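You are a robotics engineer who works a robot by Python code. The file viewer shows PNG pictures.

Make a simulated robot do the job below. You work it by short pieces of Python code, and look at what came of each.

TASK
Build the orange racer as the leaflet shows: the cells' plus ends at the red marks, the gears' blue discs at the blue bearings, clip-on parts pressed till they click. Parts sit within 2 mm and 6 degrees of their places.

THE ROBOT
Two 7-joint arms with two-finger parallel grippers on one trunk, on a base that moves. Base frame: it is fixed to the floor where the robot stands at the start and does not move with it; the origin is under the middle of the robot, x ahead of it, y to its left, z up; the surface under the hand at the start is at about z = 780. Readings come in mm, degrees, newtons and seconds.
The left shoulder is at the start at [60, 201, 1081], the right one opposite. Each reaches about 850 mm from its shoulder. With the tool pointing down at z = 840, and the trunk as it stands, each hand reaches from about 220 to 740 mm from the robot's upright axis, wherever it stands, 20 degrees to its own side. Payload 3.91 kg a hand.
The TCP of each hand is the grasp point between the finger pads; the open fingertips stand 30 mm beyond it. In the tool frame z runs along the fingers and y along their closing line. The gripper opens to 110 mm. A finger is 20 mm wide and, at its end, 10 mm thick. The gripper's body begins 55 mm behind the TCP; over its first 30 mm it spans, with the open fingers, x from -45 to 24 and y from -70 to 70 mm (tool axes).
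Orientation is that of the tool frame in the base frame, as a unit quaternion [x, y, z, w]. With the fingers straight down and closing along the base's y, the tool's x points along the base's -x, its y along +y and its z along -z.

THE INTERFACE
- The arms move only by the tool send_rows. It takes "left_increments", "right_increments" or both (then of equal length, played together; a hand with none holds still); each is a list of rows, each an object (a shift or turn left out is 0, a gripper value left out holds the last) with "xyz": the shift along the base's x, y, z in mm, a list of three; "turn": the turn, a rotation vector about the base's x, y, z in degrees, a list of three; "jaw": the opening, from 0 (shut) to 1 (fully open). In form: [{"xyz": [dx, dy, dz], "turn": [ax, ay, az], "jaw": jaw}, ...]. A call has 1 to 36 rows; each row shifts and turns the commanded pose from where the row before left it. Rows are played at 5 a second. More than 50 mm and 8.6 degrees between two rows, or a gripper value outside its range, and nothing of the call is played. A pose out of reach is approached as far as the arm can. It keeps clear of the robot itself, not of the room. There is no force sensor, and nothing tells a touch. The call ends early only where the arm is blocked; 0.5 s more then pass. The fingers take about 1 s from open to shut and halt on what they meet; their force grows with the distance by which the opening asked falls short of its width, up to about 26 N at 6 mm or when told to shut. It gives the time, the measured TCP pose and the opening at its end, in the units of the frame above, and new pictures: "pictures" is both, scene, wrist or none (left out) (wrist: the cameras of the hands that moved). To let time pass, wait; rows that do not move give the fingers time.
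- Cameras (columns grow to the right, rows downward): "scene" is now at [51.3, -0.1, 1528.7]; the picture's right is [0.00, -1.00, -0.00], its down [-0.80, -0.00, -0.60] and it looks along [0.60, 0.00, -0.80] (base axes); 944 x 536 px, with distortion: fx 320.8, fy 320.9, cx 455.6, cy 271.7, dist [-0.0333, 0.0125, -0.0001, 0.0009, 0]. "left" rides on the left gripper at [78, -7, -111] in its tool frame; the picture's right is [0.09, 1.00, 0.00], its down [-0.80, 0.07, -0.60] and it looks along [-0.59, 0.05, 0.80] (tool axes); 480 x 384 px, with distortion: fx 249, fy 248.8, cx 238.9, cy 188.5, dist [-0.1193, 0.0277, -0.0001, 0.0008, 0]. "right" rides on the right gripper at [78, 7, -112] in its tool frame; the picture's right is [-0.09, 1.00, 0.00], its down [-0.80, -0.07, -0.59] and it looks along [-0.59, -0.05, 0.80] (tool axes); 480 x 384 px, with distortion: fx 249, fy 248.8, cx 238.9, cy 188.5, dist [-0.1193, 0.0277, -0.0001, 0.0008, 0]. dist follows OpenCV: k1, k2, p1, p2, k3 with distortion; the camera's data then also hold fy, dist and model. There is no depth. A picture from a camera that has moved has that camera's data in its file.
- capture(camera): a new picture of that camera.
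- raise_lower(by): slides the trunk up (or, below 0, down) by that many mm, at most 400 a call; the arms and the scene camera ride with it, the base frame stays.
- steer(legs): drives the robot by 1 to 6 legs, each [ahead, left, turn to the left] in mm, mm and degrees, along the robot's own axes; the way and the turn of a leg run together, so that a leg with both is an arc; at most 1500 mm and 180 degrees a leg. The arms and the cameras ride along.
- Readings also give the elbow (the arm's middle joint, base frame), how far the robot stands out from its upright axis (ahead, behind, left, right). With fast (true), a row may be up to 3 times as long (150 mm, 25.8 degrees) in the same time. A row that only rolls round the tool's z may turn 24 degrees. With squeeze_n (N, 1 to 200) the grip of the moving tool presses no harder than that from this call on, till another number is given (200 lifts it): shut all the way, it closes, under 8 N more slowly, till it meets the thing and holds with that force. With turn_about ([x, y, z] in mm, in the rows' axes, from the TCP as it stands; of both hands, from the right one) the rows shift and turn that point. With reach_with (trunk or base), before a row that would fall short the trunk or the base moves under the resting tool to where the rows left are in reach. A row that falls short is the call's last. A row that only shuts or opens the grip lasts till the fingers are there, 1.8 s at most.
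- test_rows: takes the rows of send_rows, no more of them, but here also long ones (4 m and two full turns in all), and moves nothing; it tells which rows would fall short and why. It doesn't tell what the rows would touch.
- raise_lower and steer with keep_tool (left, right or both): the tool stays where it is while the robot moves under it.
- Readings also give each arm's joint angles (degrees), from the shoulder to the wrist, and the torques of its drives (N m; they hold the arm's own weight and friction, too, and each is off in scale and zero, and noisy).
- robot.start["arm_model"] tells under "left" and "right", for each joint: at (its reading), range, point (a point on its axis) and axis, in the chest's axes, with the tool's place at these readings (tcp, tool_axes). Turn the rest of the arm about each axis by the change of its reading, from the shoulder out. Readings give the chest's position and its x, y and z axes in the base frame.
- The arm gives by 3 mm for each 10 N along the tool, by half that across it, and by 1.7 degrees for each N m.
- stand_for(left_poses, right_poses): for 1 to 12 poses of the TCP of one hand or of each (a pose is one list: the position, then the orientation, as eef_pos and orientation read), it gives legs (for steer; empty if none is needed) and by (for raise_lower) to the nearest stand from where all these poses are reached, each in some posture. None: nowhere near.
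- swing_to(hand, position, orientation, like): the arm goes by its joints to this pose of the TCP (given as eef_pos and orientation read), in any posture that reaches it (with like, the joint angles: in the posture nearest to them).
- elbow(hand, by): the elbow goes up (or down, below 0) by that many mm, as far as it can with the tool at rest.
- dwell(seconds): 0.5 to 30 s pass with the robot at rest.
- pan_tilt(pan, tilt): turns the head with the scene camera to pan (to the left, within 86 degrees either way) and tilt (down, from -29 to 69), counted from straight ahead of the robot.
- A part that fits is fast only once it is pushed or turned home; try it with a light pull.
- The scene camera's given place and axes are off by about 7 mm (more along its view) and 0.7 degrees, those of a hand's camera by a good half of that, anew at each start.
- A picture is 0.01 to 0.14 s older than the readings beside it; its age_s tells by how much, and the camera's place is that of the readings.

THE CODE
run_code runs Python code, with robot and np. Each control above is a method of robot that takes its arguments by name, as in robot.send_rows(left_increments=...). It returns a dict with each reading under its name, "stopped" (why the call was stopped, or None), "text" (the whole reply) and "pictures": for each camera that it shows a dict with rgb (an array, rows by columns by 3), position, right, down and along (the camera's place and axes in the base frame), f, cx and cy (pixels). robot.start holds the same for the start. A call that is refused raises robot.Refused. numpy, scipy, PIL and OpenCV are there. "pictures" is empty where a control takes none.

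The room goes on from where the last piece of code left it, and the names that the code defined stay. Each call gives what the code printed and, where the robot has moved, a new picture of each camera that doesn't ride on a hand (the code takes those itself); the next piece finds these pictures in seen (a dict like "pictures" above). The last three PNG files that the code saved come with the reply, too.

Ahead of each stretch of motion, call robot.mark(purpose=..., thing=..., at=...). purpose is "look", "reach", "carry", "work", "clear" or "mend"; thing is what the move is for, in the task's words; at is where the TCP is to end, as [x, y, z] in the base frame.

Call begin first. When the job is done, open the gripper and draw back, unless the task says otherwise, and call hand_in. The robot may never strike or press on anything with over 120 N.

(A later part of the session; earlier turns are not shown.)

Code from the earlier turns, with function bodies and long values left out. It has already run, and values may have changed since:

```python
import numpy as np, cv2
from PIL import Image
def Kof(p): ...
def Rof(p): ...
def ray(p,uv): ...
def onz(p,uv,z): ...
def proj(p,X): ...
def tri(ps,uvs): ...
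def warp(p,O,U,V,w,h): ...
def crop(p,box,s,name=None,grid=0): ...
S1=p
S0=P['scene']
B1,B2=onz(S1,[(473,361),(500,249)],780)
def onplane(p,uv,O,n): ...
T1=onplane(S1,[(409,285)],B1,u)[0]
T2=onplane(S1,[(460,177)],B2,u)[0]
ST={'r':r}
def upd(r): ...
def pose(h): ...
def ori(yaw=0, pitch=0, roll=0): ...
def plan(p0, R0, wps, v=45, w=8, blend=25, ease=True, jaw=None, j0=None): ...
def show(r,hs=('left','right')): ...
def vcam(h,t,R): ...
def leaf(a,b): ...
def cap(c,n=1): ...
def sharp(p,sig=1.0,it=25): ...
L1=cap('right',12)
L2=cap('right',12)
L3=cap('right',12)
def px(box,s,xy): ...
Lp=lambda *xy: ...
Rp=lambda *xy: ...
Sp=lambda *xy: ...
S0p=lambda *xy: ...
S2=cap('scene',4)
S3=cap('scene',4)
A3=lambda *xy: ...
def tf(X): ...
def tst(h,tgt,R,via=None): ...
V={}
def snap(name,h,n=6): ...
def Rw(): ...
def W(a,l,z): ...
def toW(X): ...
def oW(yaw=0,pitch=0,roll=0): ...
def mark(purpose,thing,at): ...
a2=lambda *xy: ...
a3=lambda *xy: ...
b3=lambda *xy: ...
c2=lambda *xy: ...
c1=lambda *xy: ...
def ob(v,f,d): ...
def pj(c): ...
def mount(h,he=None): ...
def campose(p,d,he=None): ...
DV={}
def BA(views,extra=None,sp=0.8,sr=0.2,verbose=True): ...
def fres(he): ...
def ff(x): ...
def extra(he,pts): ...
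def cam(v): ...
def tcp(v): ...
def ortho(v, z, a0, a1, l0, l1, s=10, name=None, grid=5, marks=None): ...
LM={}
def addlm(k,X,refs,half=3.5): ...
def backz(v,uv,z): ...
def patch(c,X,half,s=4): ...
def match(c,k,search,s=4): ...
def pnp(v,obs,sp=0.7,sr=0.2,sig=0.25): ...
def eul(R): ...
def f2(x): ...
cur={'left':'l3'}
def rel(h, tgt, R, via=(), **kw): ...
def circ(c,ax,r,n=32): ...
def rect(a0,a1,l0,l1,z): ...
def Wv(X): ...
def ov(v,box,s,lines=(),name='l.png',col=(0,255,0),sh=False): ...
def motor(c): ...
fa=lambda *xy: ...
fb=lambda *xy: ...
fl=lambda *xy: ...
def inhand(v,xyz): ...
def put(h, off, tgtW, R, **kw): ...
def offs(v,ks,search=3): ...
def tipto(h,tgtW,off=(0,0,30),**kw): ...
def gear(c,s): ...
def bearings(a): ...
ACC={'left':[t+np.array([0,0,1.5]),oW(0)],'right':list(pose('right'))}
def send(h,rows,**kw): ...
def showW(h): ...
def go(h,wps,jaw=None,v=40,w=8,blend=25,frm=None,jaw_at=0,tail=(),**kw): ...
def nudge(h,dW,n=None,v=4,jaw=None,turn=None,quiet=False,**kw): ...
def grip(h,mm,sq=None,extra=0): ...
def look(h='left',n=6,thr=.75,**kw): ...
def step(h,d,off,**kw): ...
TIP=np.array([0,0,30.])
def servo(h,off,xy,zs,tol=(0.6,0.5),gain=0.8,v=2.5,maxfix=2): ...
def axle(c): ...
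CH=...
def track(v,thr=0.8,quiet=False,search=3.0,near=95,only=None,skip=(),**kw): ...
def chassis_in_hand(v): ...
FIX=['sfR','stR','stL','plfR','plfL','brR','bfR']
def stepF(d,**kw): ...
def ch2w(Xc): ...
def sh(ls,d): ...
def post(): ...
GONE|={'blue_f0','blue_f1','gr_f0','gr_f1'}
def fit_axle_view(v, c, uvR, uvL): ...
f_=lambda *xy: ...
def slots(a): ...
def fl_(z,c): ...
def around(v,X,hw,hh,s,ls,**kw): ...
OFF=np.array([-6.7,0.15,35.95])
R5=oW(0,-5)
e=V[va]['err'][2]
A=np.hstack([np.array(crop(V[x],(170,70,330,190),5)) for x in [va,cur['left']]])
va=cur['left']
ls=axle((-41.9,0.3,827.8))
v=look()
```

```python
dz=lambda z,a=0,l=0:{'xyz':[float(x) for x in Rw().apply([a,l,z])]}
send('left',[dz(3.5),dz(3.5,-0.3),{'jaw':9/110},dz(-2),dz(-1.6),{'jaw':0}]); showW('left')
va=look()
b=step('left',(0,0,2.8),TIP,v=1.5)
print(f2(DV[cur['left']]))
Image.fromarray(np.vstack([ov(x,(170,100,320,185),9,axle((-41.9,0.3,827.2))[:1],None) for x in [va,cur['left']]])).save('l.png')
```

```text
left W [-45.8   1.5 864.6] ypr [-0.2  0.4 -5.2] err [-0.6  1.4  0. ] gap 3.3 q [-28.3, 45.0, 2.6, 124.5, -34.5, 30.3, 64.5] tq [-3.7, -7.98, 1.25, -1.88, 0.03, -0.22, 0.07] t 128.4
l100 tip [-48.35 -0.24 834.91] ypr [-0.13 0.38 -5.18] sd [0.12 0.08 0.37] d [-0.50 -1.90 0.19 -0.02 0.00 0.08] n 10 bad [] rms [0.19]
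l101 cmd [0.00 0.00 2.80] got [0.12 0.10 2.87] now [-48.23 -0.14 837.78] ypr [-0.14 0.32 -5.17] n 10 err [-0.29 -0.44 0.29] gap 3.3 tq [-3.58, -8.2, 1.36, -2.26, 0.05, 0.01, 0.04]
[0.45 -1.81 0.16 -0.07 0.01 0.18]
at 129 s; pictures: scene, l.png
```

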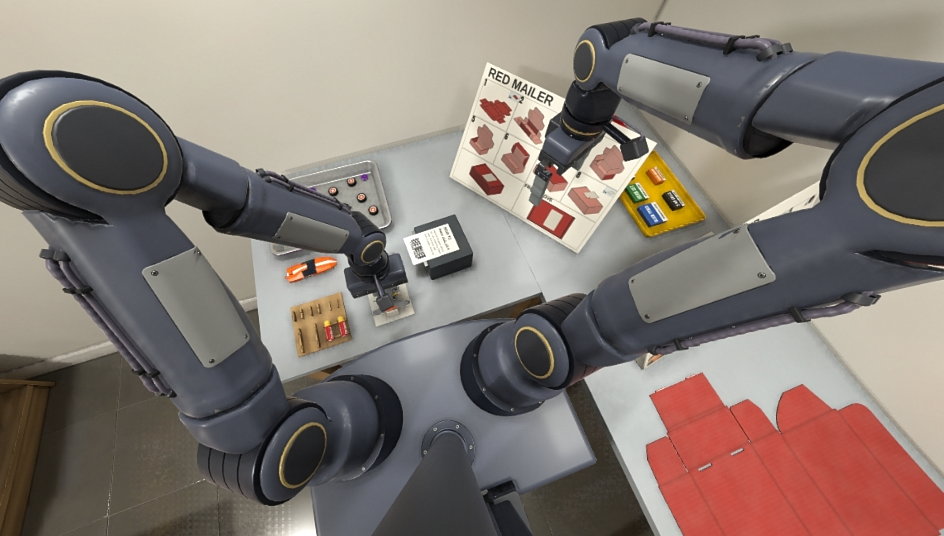

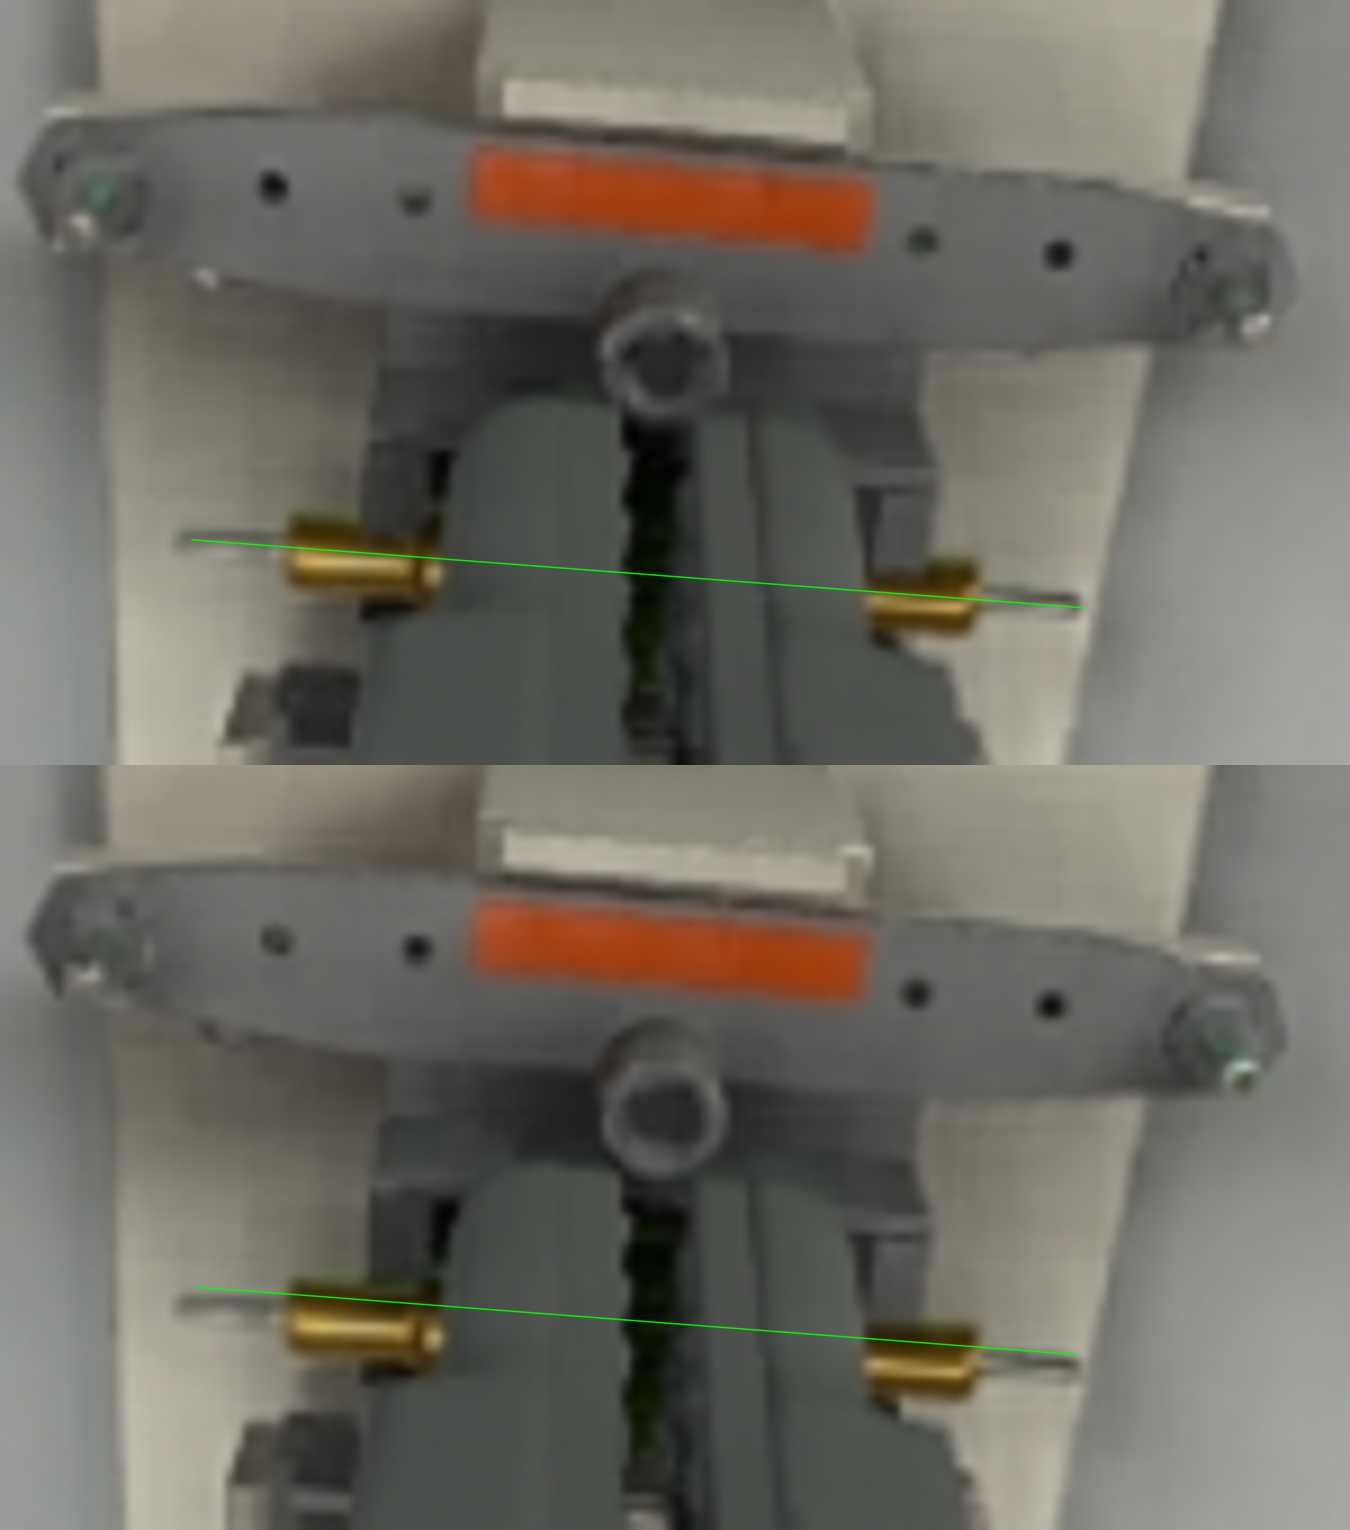

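```python
send('left',[dz(-1.4),dz(-1.3),{'jaw':9/110}]); showW('left')
assert ST['r']['left_finger_gap']>8
mark('clear','axle',W(0,0,910))
R=oW(0)
p=toW(ACC['left'][0])
go('left',[(W(p[0]+2,p[1],895),R5),(W(10,40,905),R)],v=25,jaw=60,jaw_at=2,squeeze_n=26)
v=look(); vchk=v
ls=axle((42.2,0,827))[:1]+axle((-41.9,0,827))[:1]
ov(v,(0,0,330,230),5,ls,'l.png')
a=crop(S2,(420,110,560,260),6); b=crop(S0,(335,170,445,280),8); c=crop(S3,(520,80,670,220),6)
im=Image.new('RGB',(1750,1800));im.paste(a,(0,0));im.paste(b,(860,0));im.paste(c,(0,920)); im.paste(crop(S1,(0,310,200,480),4),(930,920)); im.save('a.png')
```

```text
left W [-45.9   0.2 864.2] ypr [-0.2  0.3 -4.9] err [-0.6  0.1 -0.5] gap 9.1 q [-28.6, 44.8, 2.3, 124.9, -34.7, 29.7, 64.7] tq [-3.46, -8.29, 1.19, -2.21, 0.0, -0.04, 0.04] t 130.3
left W [  8.9  41.3 901.7] ypr [-0.3  0.5 -0.3] err [-1.1  1.3 -3.3] gap 59.8 q [-21.7, 36.2, 1.8, 121.9, -35.3, 35.8, 54.9] tq [-3.73, -8.03, 1.02, -3.35, -0.08, -0.16, 0.1] t 131.9
l102 tip [8.85 41.71 871.75] ypr [-0.16 0.41 -0.37] sd [0.15 0.15 0.22] d [0.19 0.19 0.05 -0.10 0.08 0.12] n 14 bad [] rms [0.21]
at 132 s; pictures: scene, l.png, a.png
```

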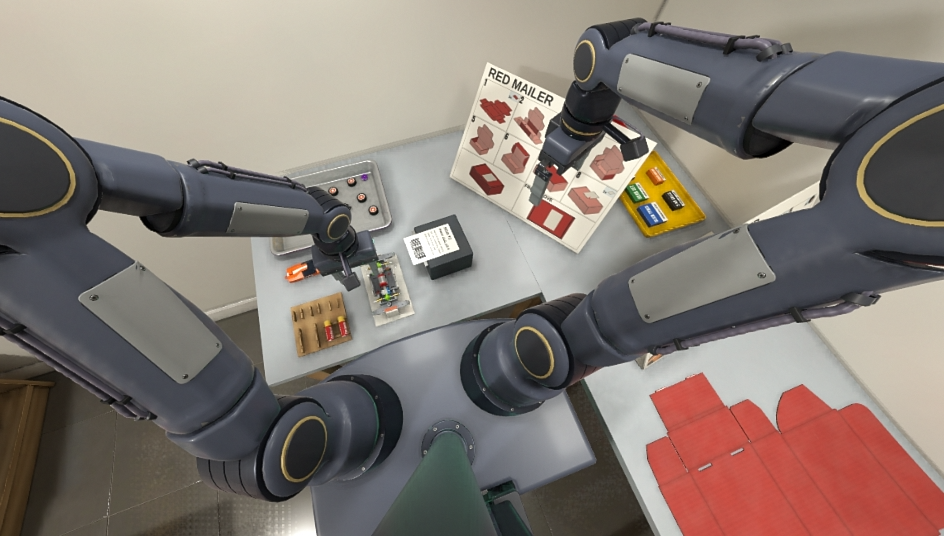

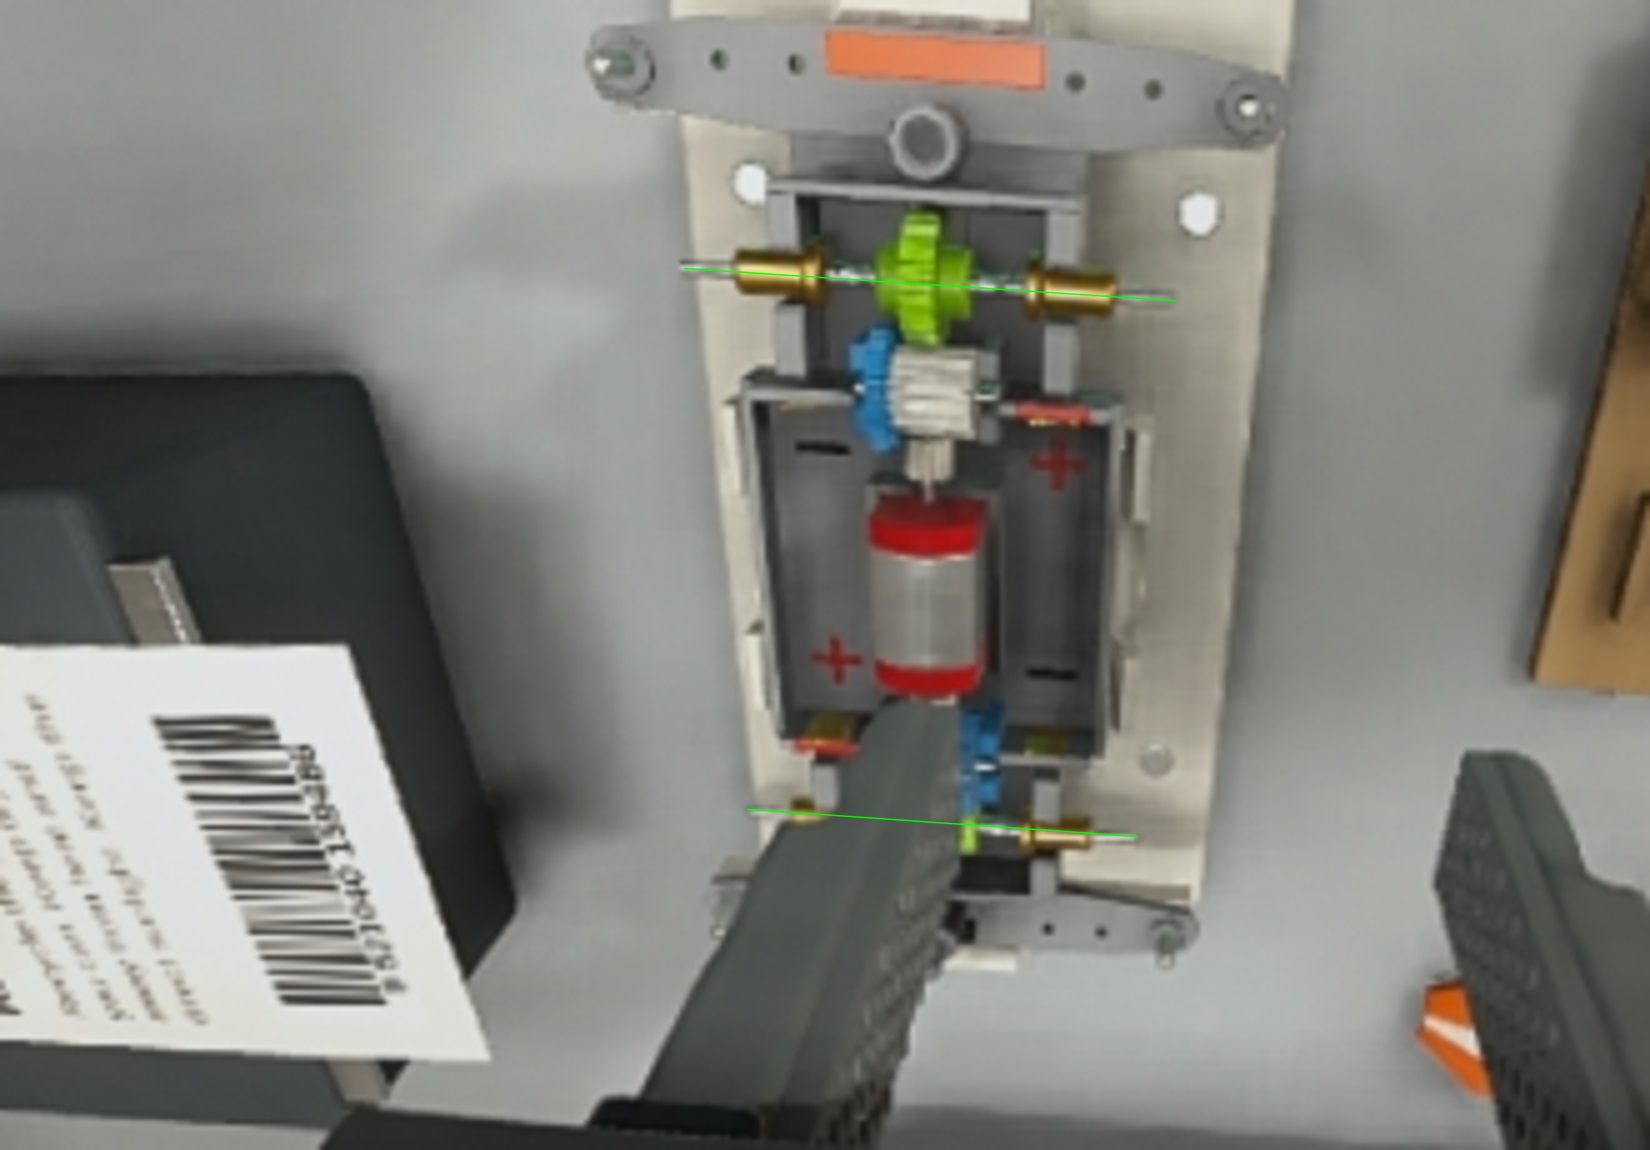

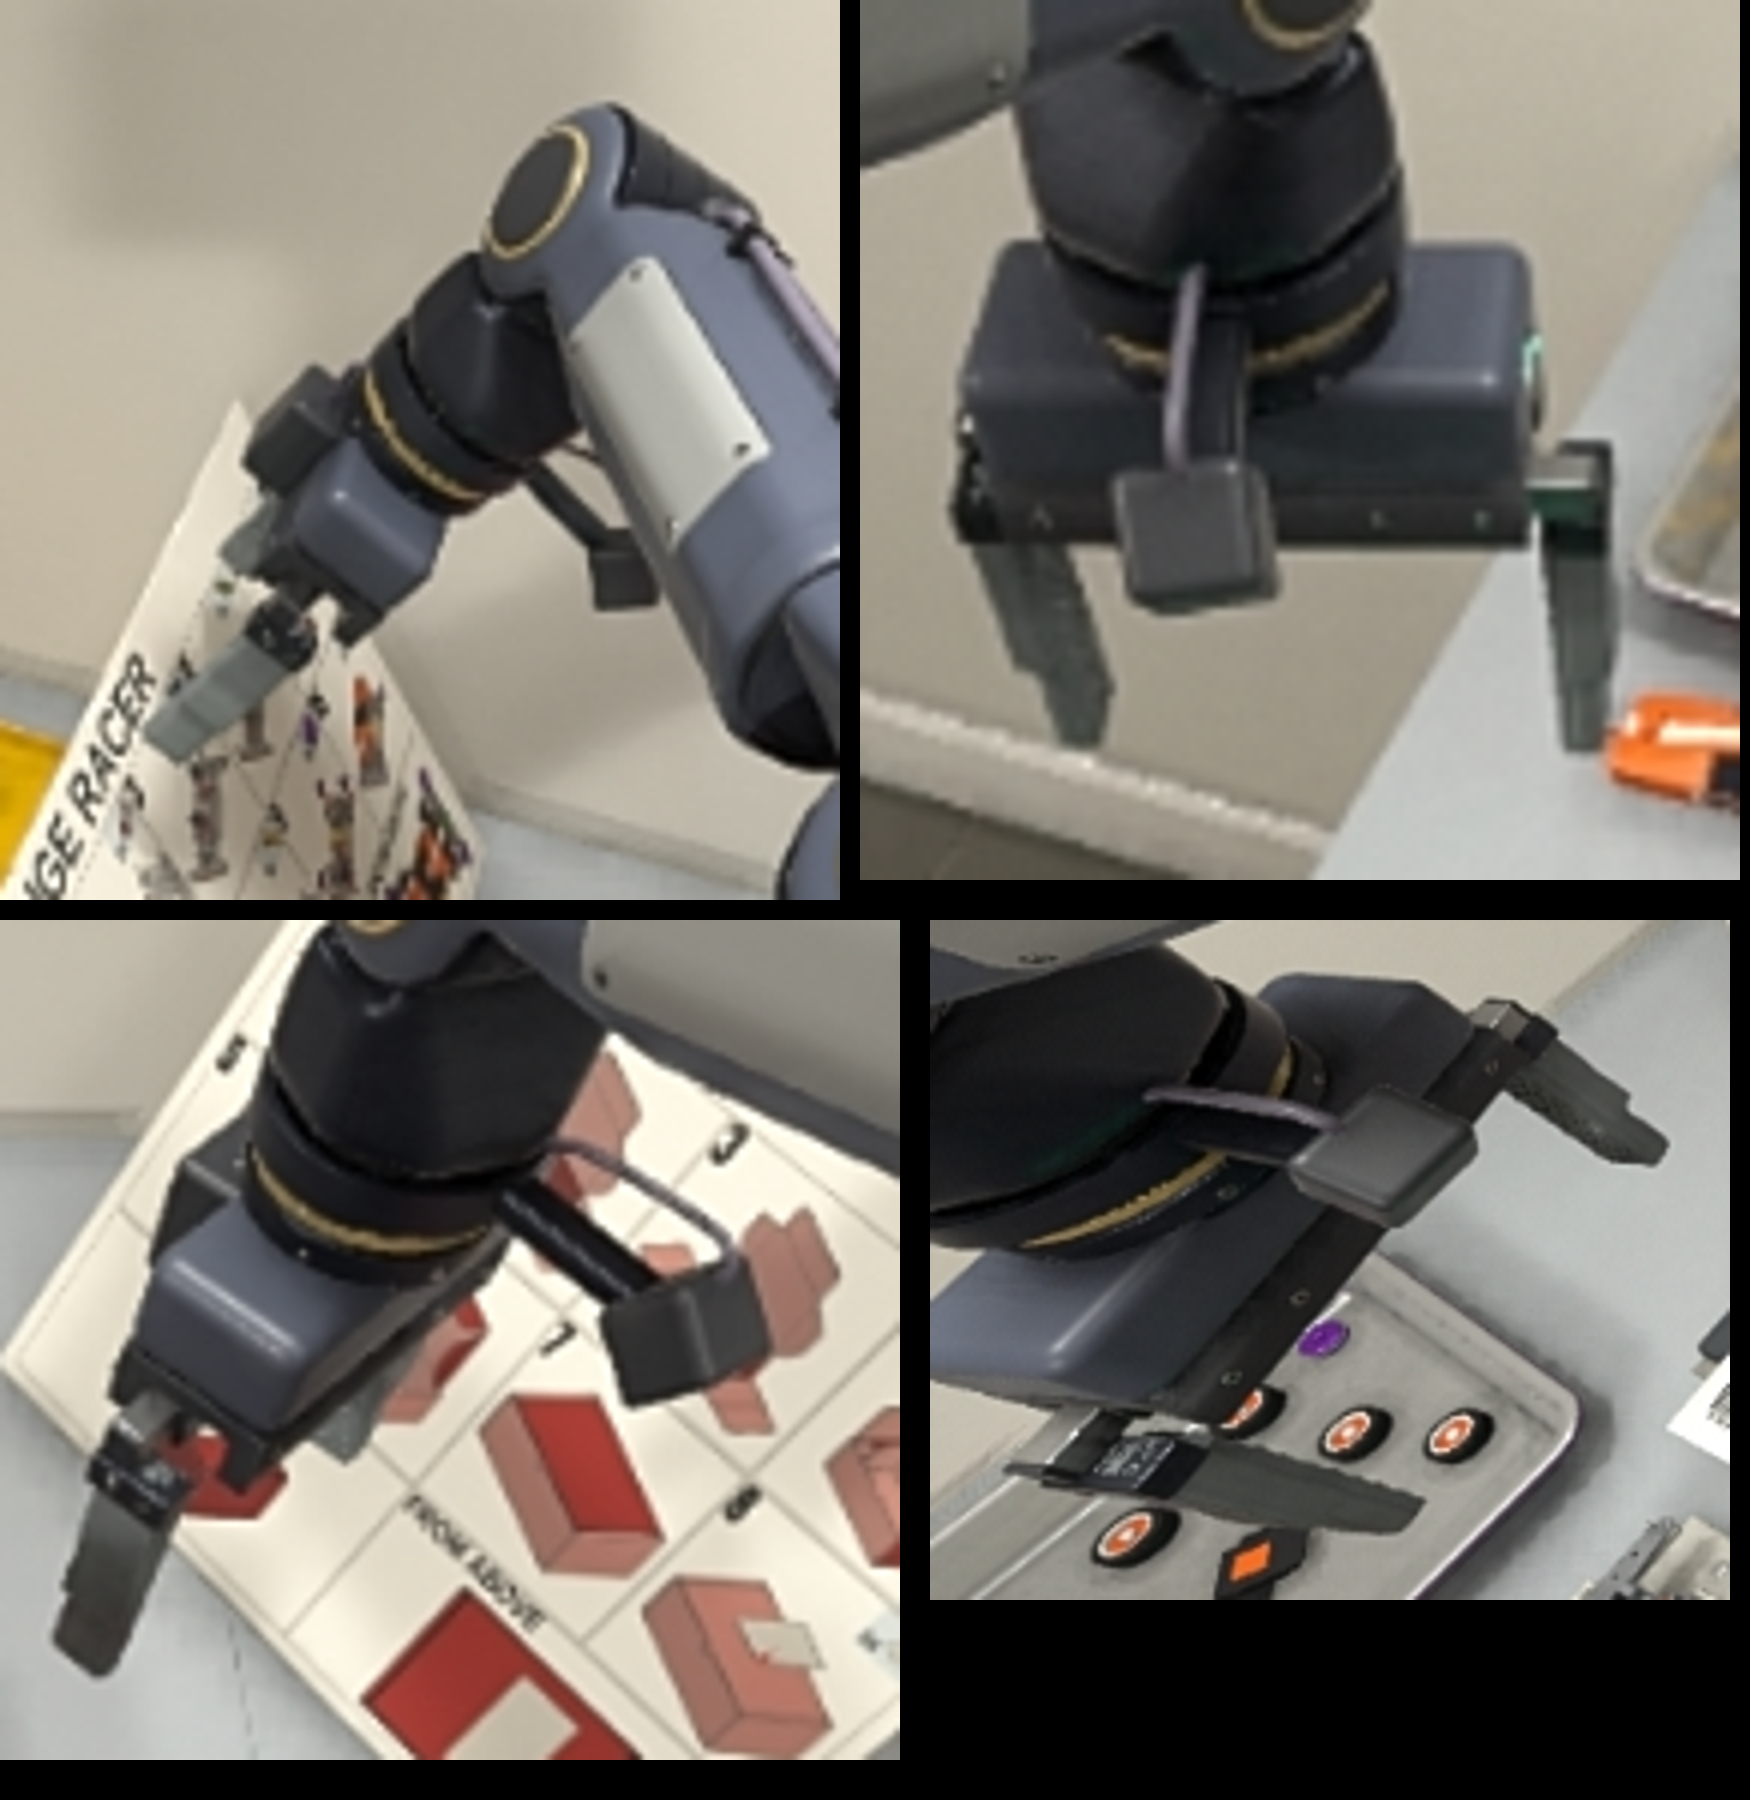

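```python
import inspect
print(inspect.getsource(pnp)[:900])
print(list(LM.keys()),CH,GONE,FIX)
s=robot.capture(camera='scene')['pictures']['scene']
crop(s,(250,0,750,400),3,'s.png')
crop(V['l1'],(0,0,480,384),3,'l.png')
crop(V['l102'],(0,0,480,384),3,'l2.png')
print(toW(V['l1']['position']),toW(V['l1']['tcp']),eul(V['l1']['R']))
```

```text
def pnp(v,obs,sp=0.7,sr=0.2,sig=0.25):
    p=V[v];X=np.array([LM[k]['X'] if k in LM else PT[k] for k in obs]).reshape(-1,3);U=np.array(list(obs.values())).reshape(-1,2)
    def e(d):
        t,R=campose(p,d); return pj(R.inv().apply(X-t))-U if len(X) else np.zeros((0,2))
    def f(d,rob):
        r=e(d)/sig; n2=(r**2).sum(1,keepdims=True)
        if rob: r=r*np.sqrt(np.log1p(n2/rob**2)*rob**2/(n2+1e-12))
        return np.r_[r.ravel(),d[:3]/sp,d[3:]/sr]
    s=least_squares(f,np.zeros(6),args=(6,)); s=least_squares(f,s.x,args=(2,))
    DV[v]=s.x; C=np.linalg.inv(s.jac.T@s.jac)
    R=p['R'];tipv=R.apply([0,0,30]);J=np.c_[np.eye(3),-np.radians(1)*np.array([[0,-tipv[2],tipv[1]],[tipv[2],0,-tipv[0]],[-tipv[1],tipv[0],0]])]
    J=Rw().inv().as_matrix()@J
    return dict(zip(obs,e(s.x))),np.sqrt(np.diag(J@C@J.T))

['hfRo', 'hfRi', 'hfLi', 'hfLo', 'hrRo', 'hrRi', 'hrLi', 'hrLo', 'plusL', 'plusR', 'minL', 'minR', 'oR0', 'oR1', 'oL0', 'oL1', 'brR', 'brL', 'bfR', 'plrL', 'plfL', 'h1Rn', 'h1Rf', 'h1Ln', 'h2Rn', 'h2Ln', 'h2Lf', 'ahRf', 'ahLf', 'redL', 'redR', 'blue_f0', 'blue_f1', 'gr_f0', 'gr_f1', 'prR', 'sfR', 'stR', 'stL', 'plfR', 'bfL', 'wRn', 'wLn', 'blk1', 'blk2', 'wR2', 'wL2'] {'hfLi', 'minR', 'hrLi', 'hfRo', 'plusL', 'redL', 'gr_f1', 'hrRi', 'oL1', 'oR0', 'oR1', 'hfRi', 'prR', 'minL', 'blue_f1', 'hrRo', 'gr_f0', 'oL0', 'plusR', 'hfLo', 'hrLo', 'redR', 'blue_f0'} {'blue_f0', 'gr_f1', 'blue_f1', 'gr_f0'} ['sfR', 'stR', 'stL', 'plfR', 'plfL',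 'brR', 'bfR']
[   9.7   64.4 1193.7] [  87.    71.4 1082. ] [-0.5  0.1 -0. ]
at 132 s; pictures: s.png, l.png, l2.png
```

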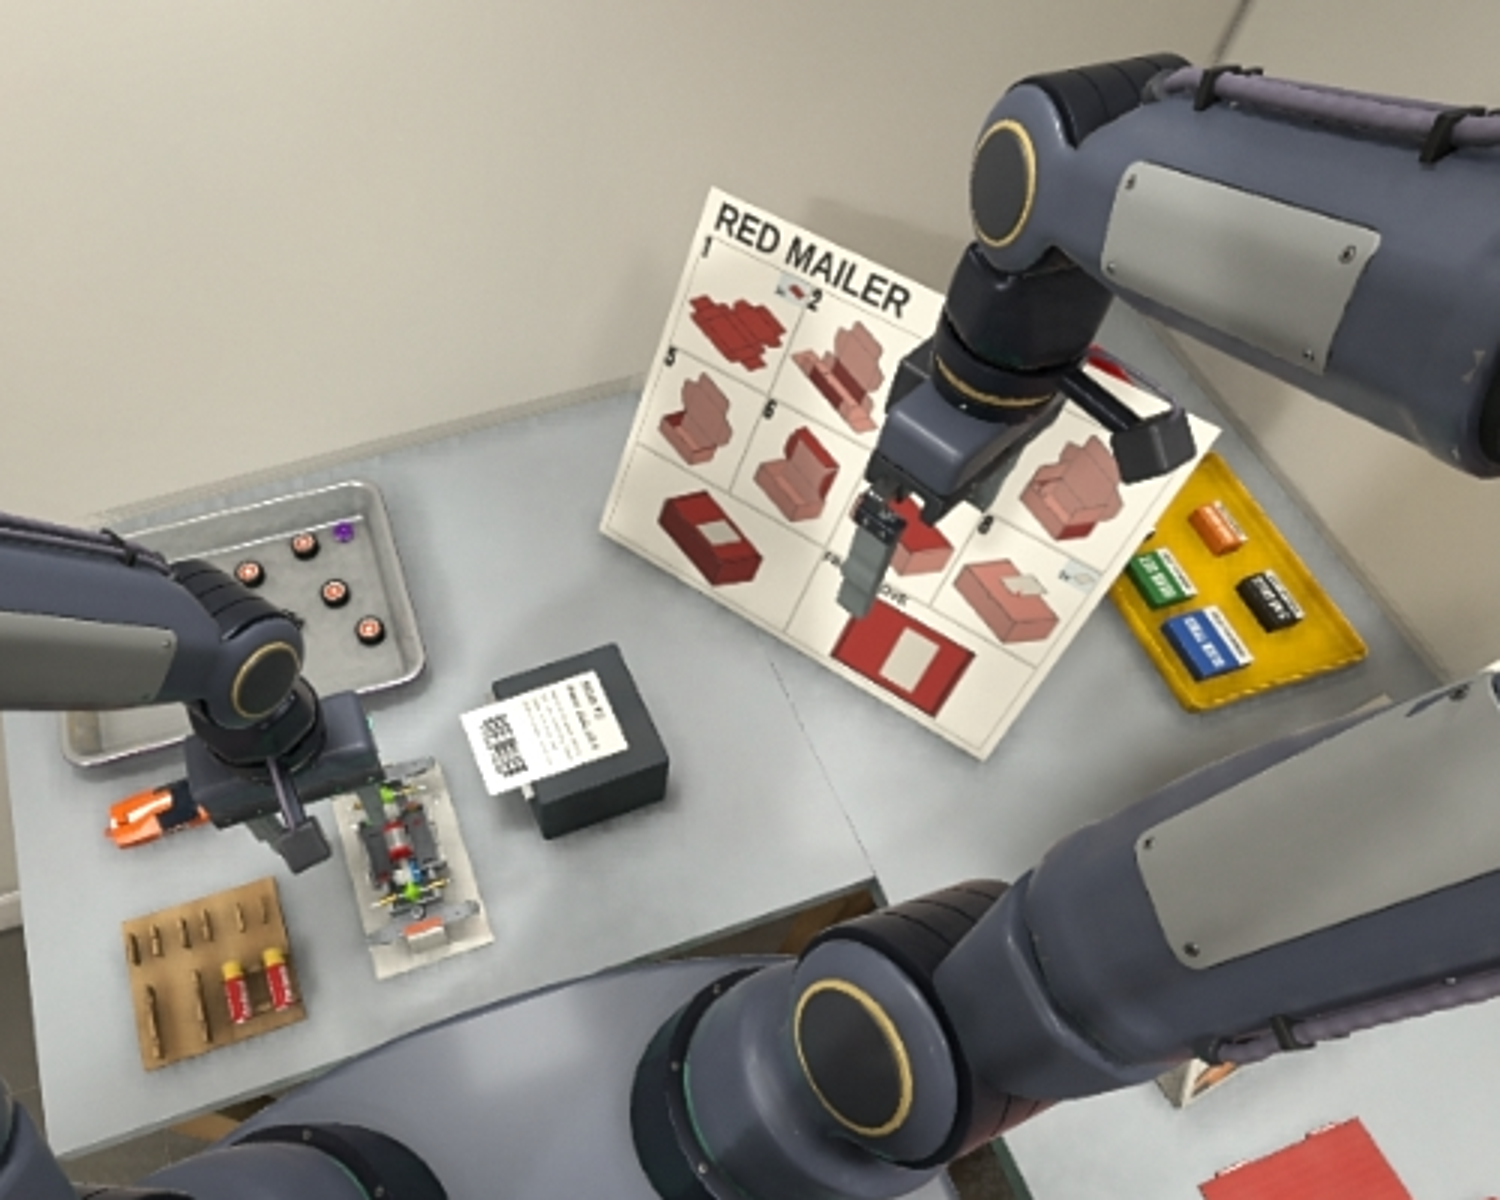

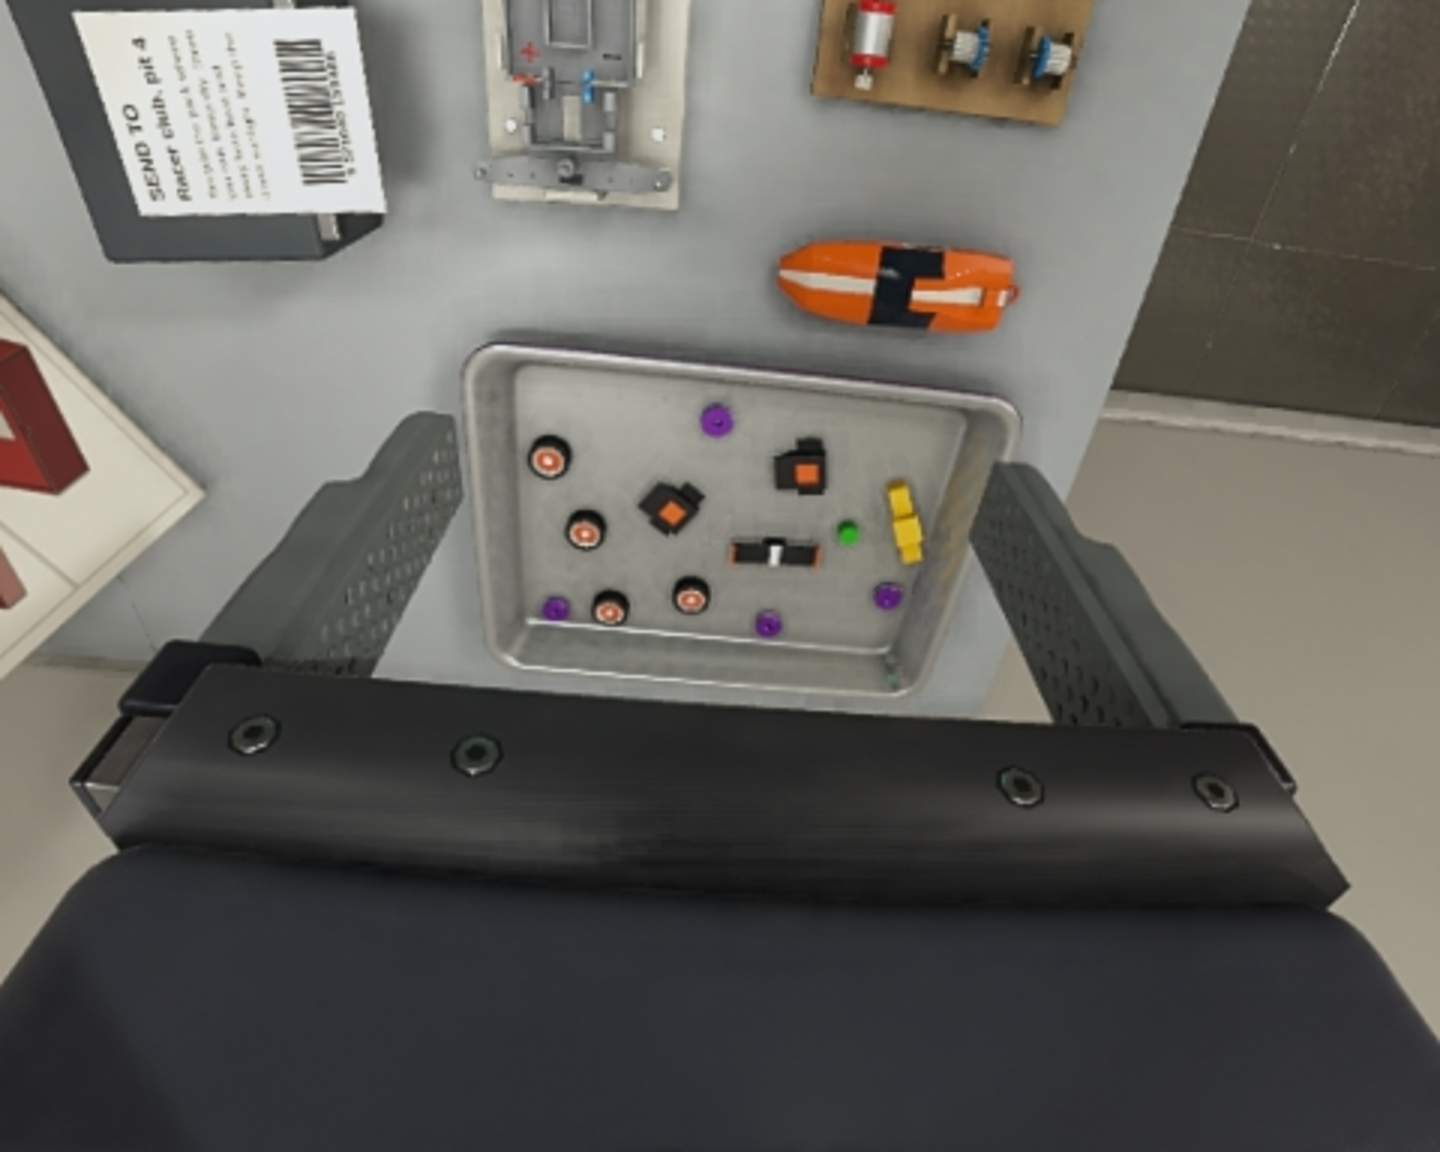

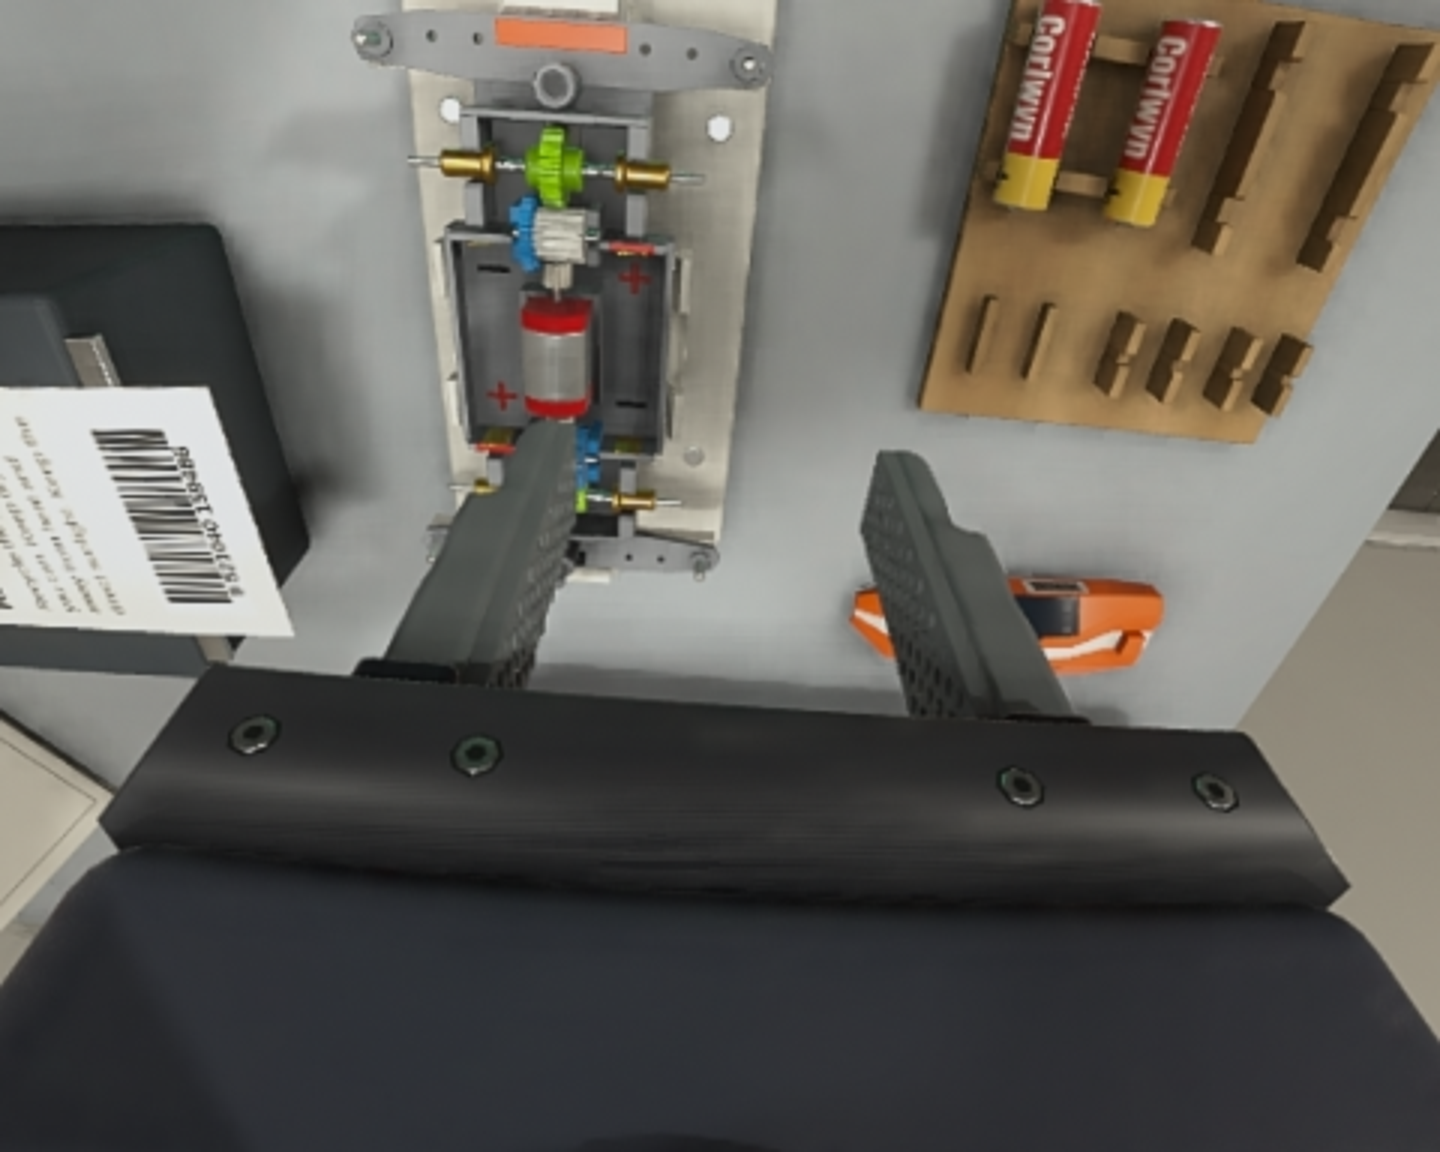

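```python
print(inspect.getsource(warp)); print(type(L1),T1,T2,B1)
for nm,L in (('L1',L1),('L2',L2),('L3',L3)):
    print(nm,L['rgb'].shape,L['position'])
def leafimg(L,a0,a1,b0,b1,w):
    uu=(T2-T1);vv=(B1-T1); h=int(w*(b1-b0)*np.linalg.norm(vv)/((a1-a0)*np.linalg.norm(uu)))
    return warp(L,leaf(a0,b0),uu*(a1-a0)/w,vv*(b1-b0)/h,w,h)
for i,L in enumerate((L1,L2,L3)):
    Image.fromarray(leafimg(L,0,1,0,1,1400)).save('lf%d.png'%i)
```

```text
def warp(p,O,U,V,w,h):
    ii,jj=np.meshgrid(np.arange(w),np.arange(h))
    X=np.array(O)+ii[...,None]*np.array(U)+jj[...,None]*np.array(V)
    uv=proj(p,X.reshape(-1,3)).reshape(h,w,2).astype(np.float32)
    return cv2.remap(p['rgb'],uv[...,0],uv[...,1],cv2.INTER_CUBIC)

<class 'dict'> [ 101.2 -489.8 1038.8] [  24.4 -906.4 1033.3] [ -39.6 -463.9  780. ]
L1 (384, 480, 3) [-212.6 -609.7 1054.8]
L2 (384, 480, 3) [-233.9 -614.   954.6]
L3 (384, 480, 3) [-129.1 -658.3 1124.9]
at 132 s; pictures: lf0.png, lf1.png, lf2.png
```

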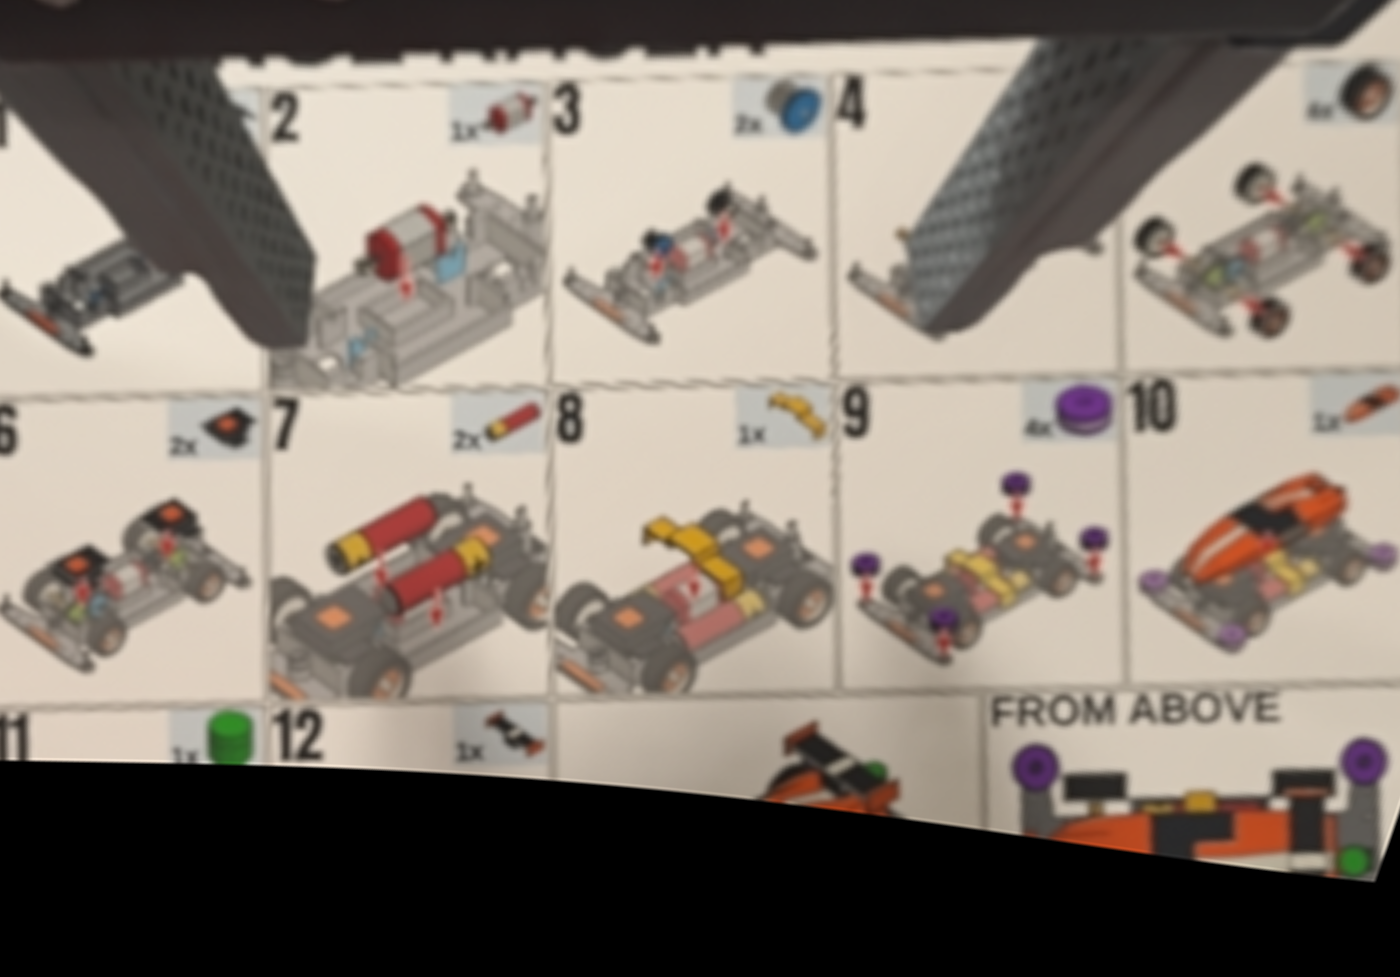

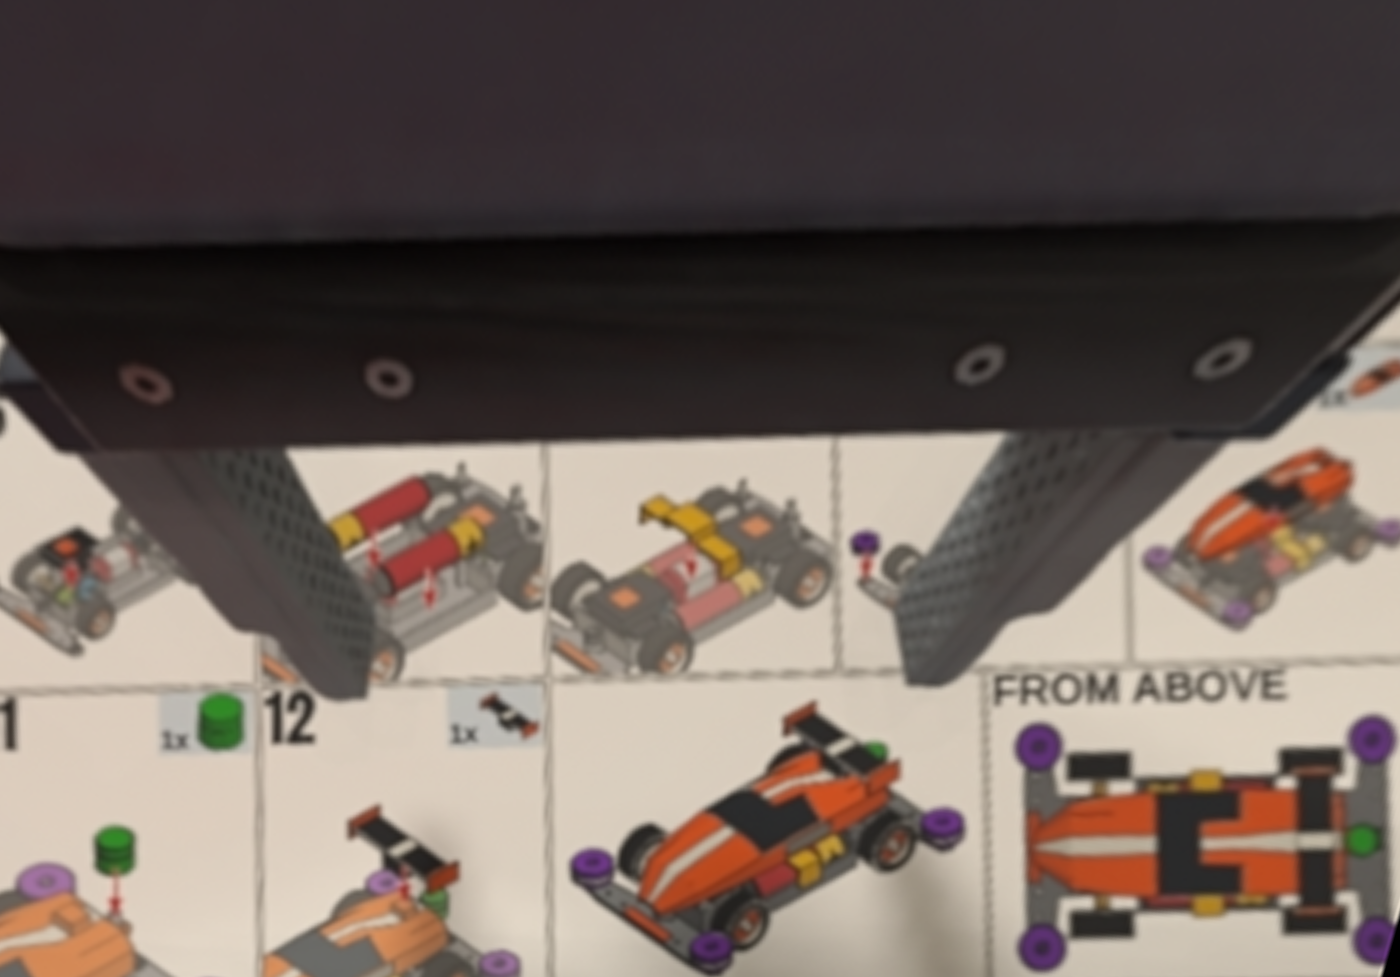

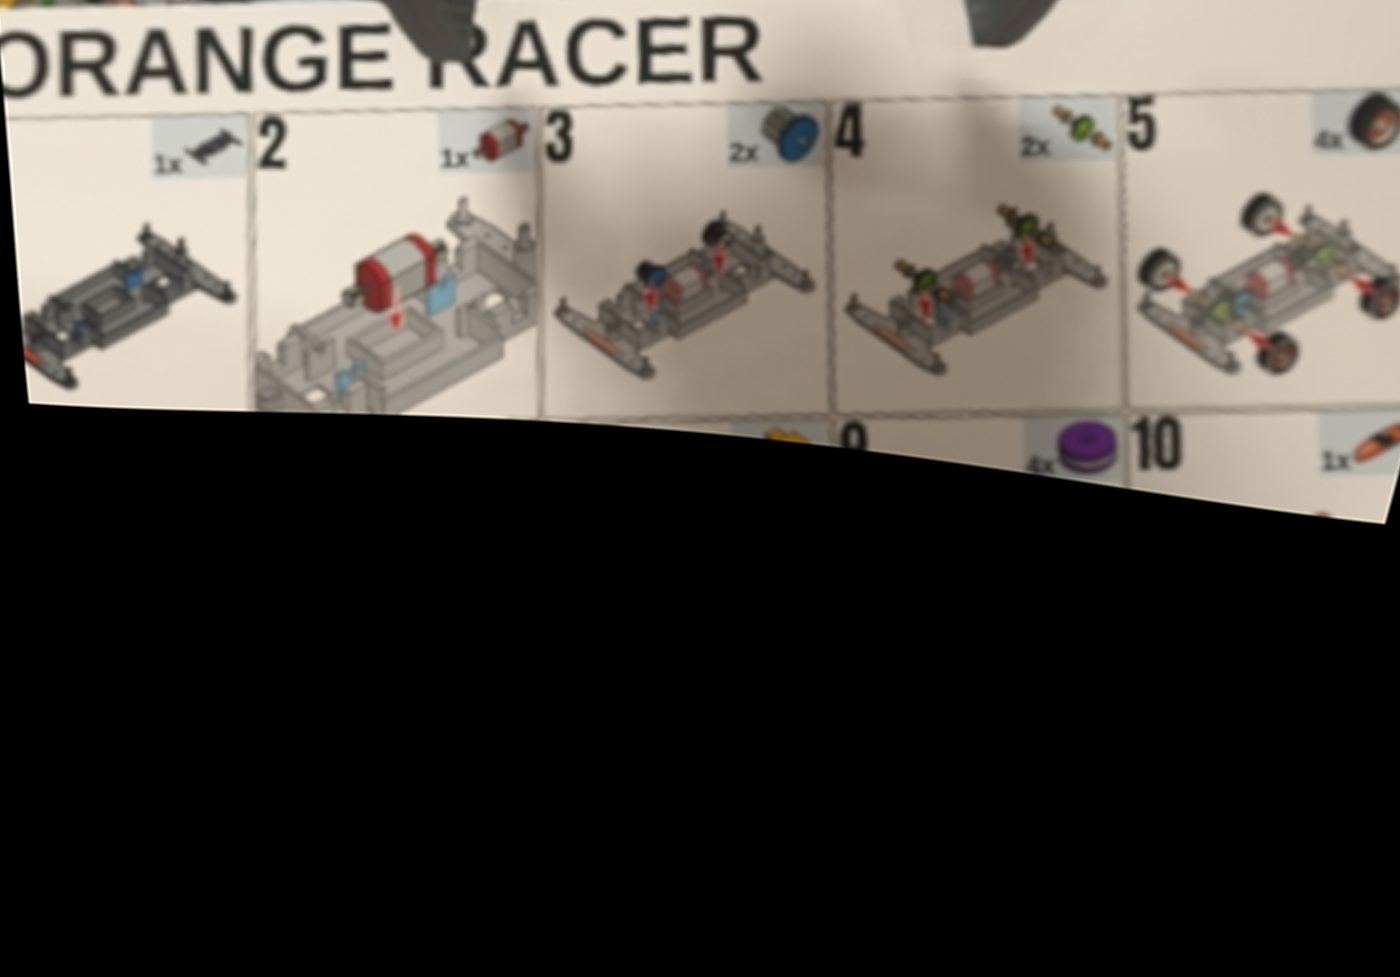

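```python
for v in ['l0','l1','l2','l3','r0','r1']:
    print(v,f2(toW(V[v]['position'])),f2(toW(V[v]['tcp'])),f2(eul(V[v]['R'])),f2(DV.get(v,np.zeros(6))))
ortho('l1',790,140,430,-70,270,s=4,name='l.png',grid=10)
crop(V['l0'],(0,0,480,384),3,'l2.png')
crop(V['r1'],(0,0,480,384),3,'l3.png')
```

```text
l0 [-173.05 167.46 1193.70] [-101.01 199.65 1082.30] [19.17 0.00 -0.23] [-0.39 -0.61 0.06 0.48 -0.29 -0.01]
l1 [9.72 64.39 1193.70] [86.97 71.39 1082.00] [-0.53 0.11 -0.02] [0.45 -0.25 0.01 -0.13 -0.03 -0.06]
l2 [-73.72 -0.94 1002.50] [2.64 5.55 890.30] [-0.17 0.32 -0.17] [0.09 0.34 -0.32 -0.15 0.05 0.10]
l3 [-76.55 125.15 980.60] [2.73 131.80 868.60] [-0.06 -0.53 0.32] [-0.47 0.01 0.30 0.01 0.21 -0.08]
r0 [-107.87 -115.25 1229.00] [-31.60 -96.84 1116.70] [18.94 -0.11 0.00] [0.00 0.00 0.00 0.00 0.00 0.00]
r1 [-92.97 -392.06 1190.30] [-17.56 -368.12 1079.80] [24.44 -0.12 0.11] [0.00 0.00 0.00 0.00 0.00 0.00]
at 132 s; pictures: l.png, l2.png, l3.png
```

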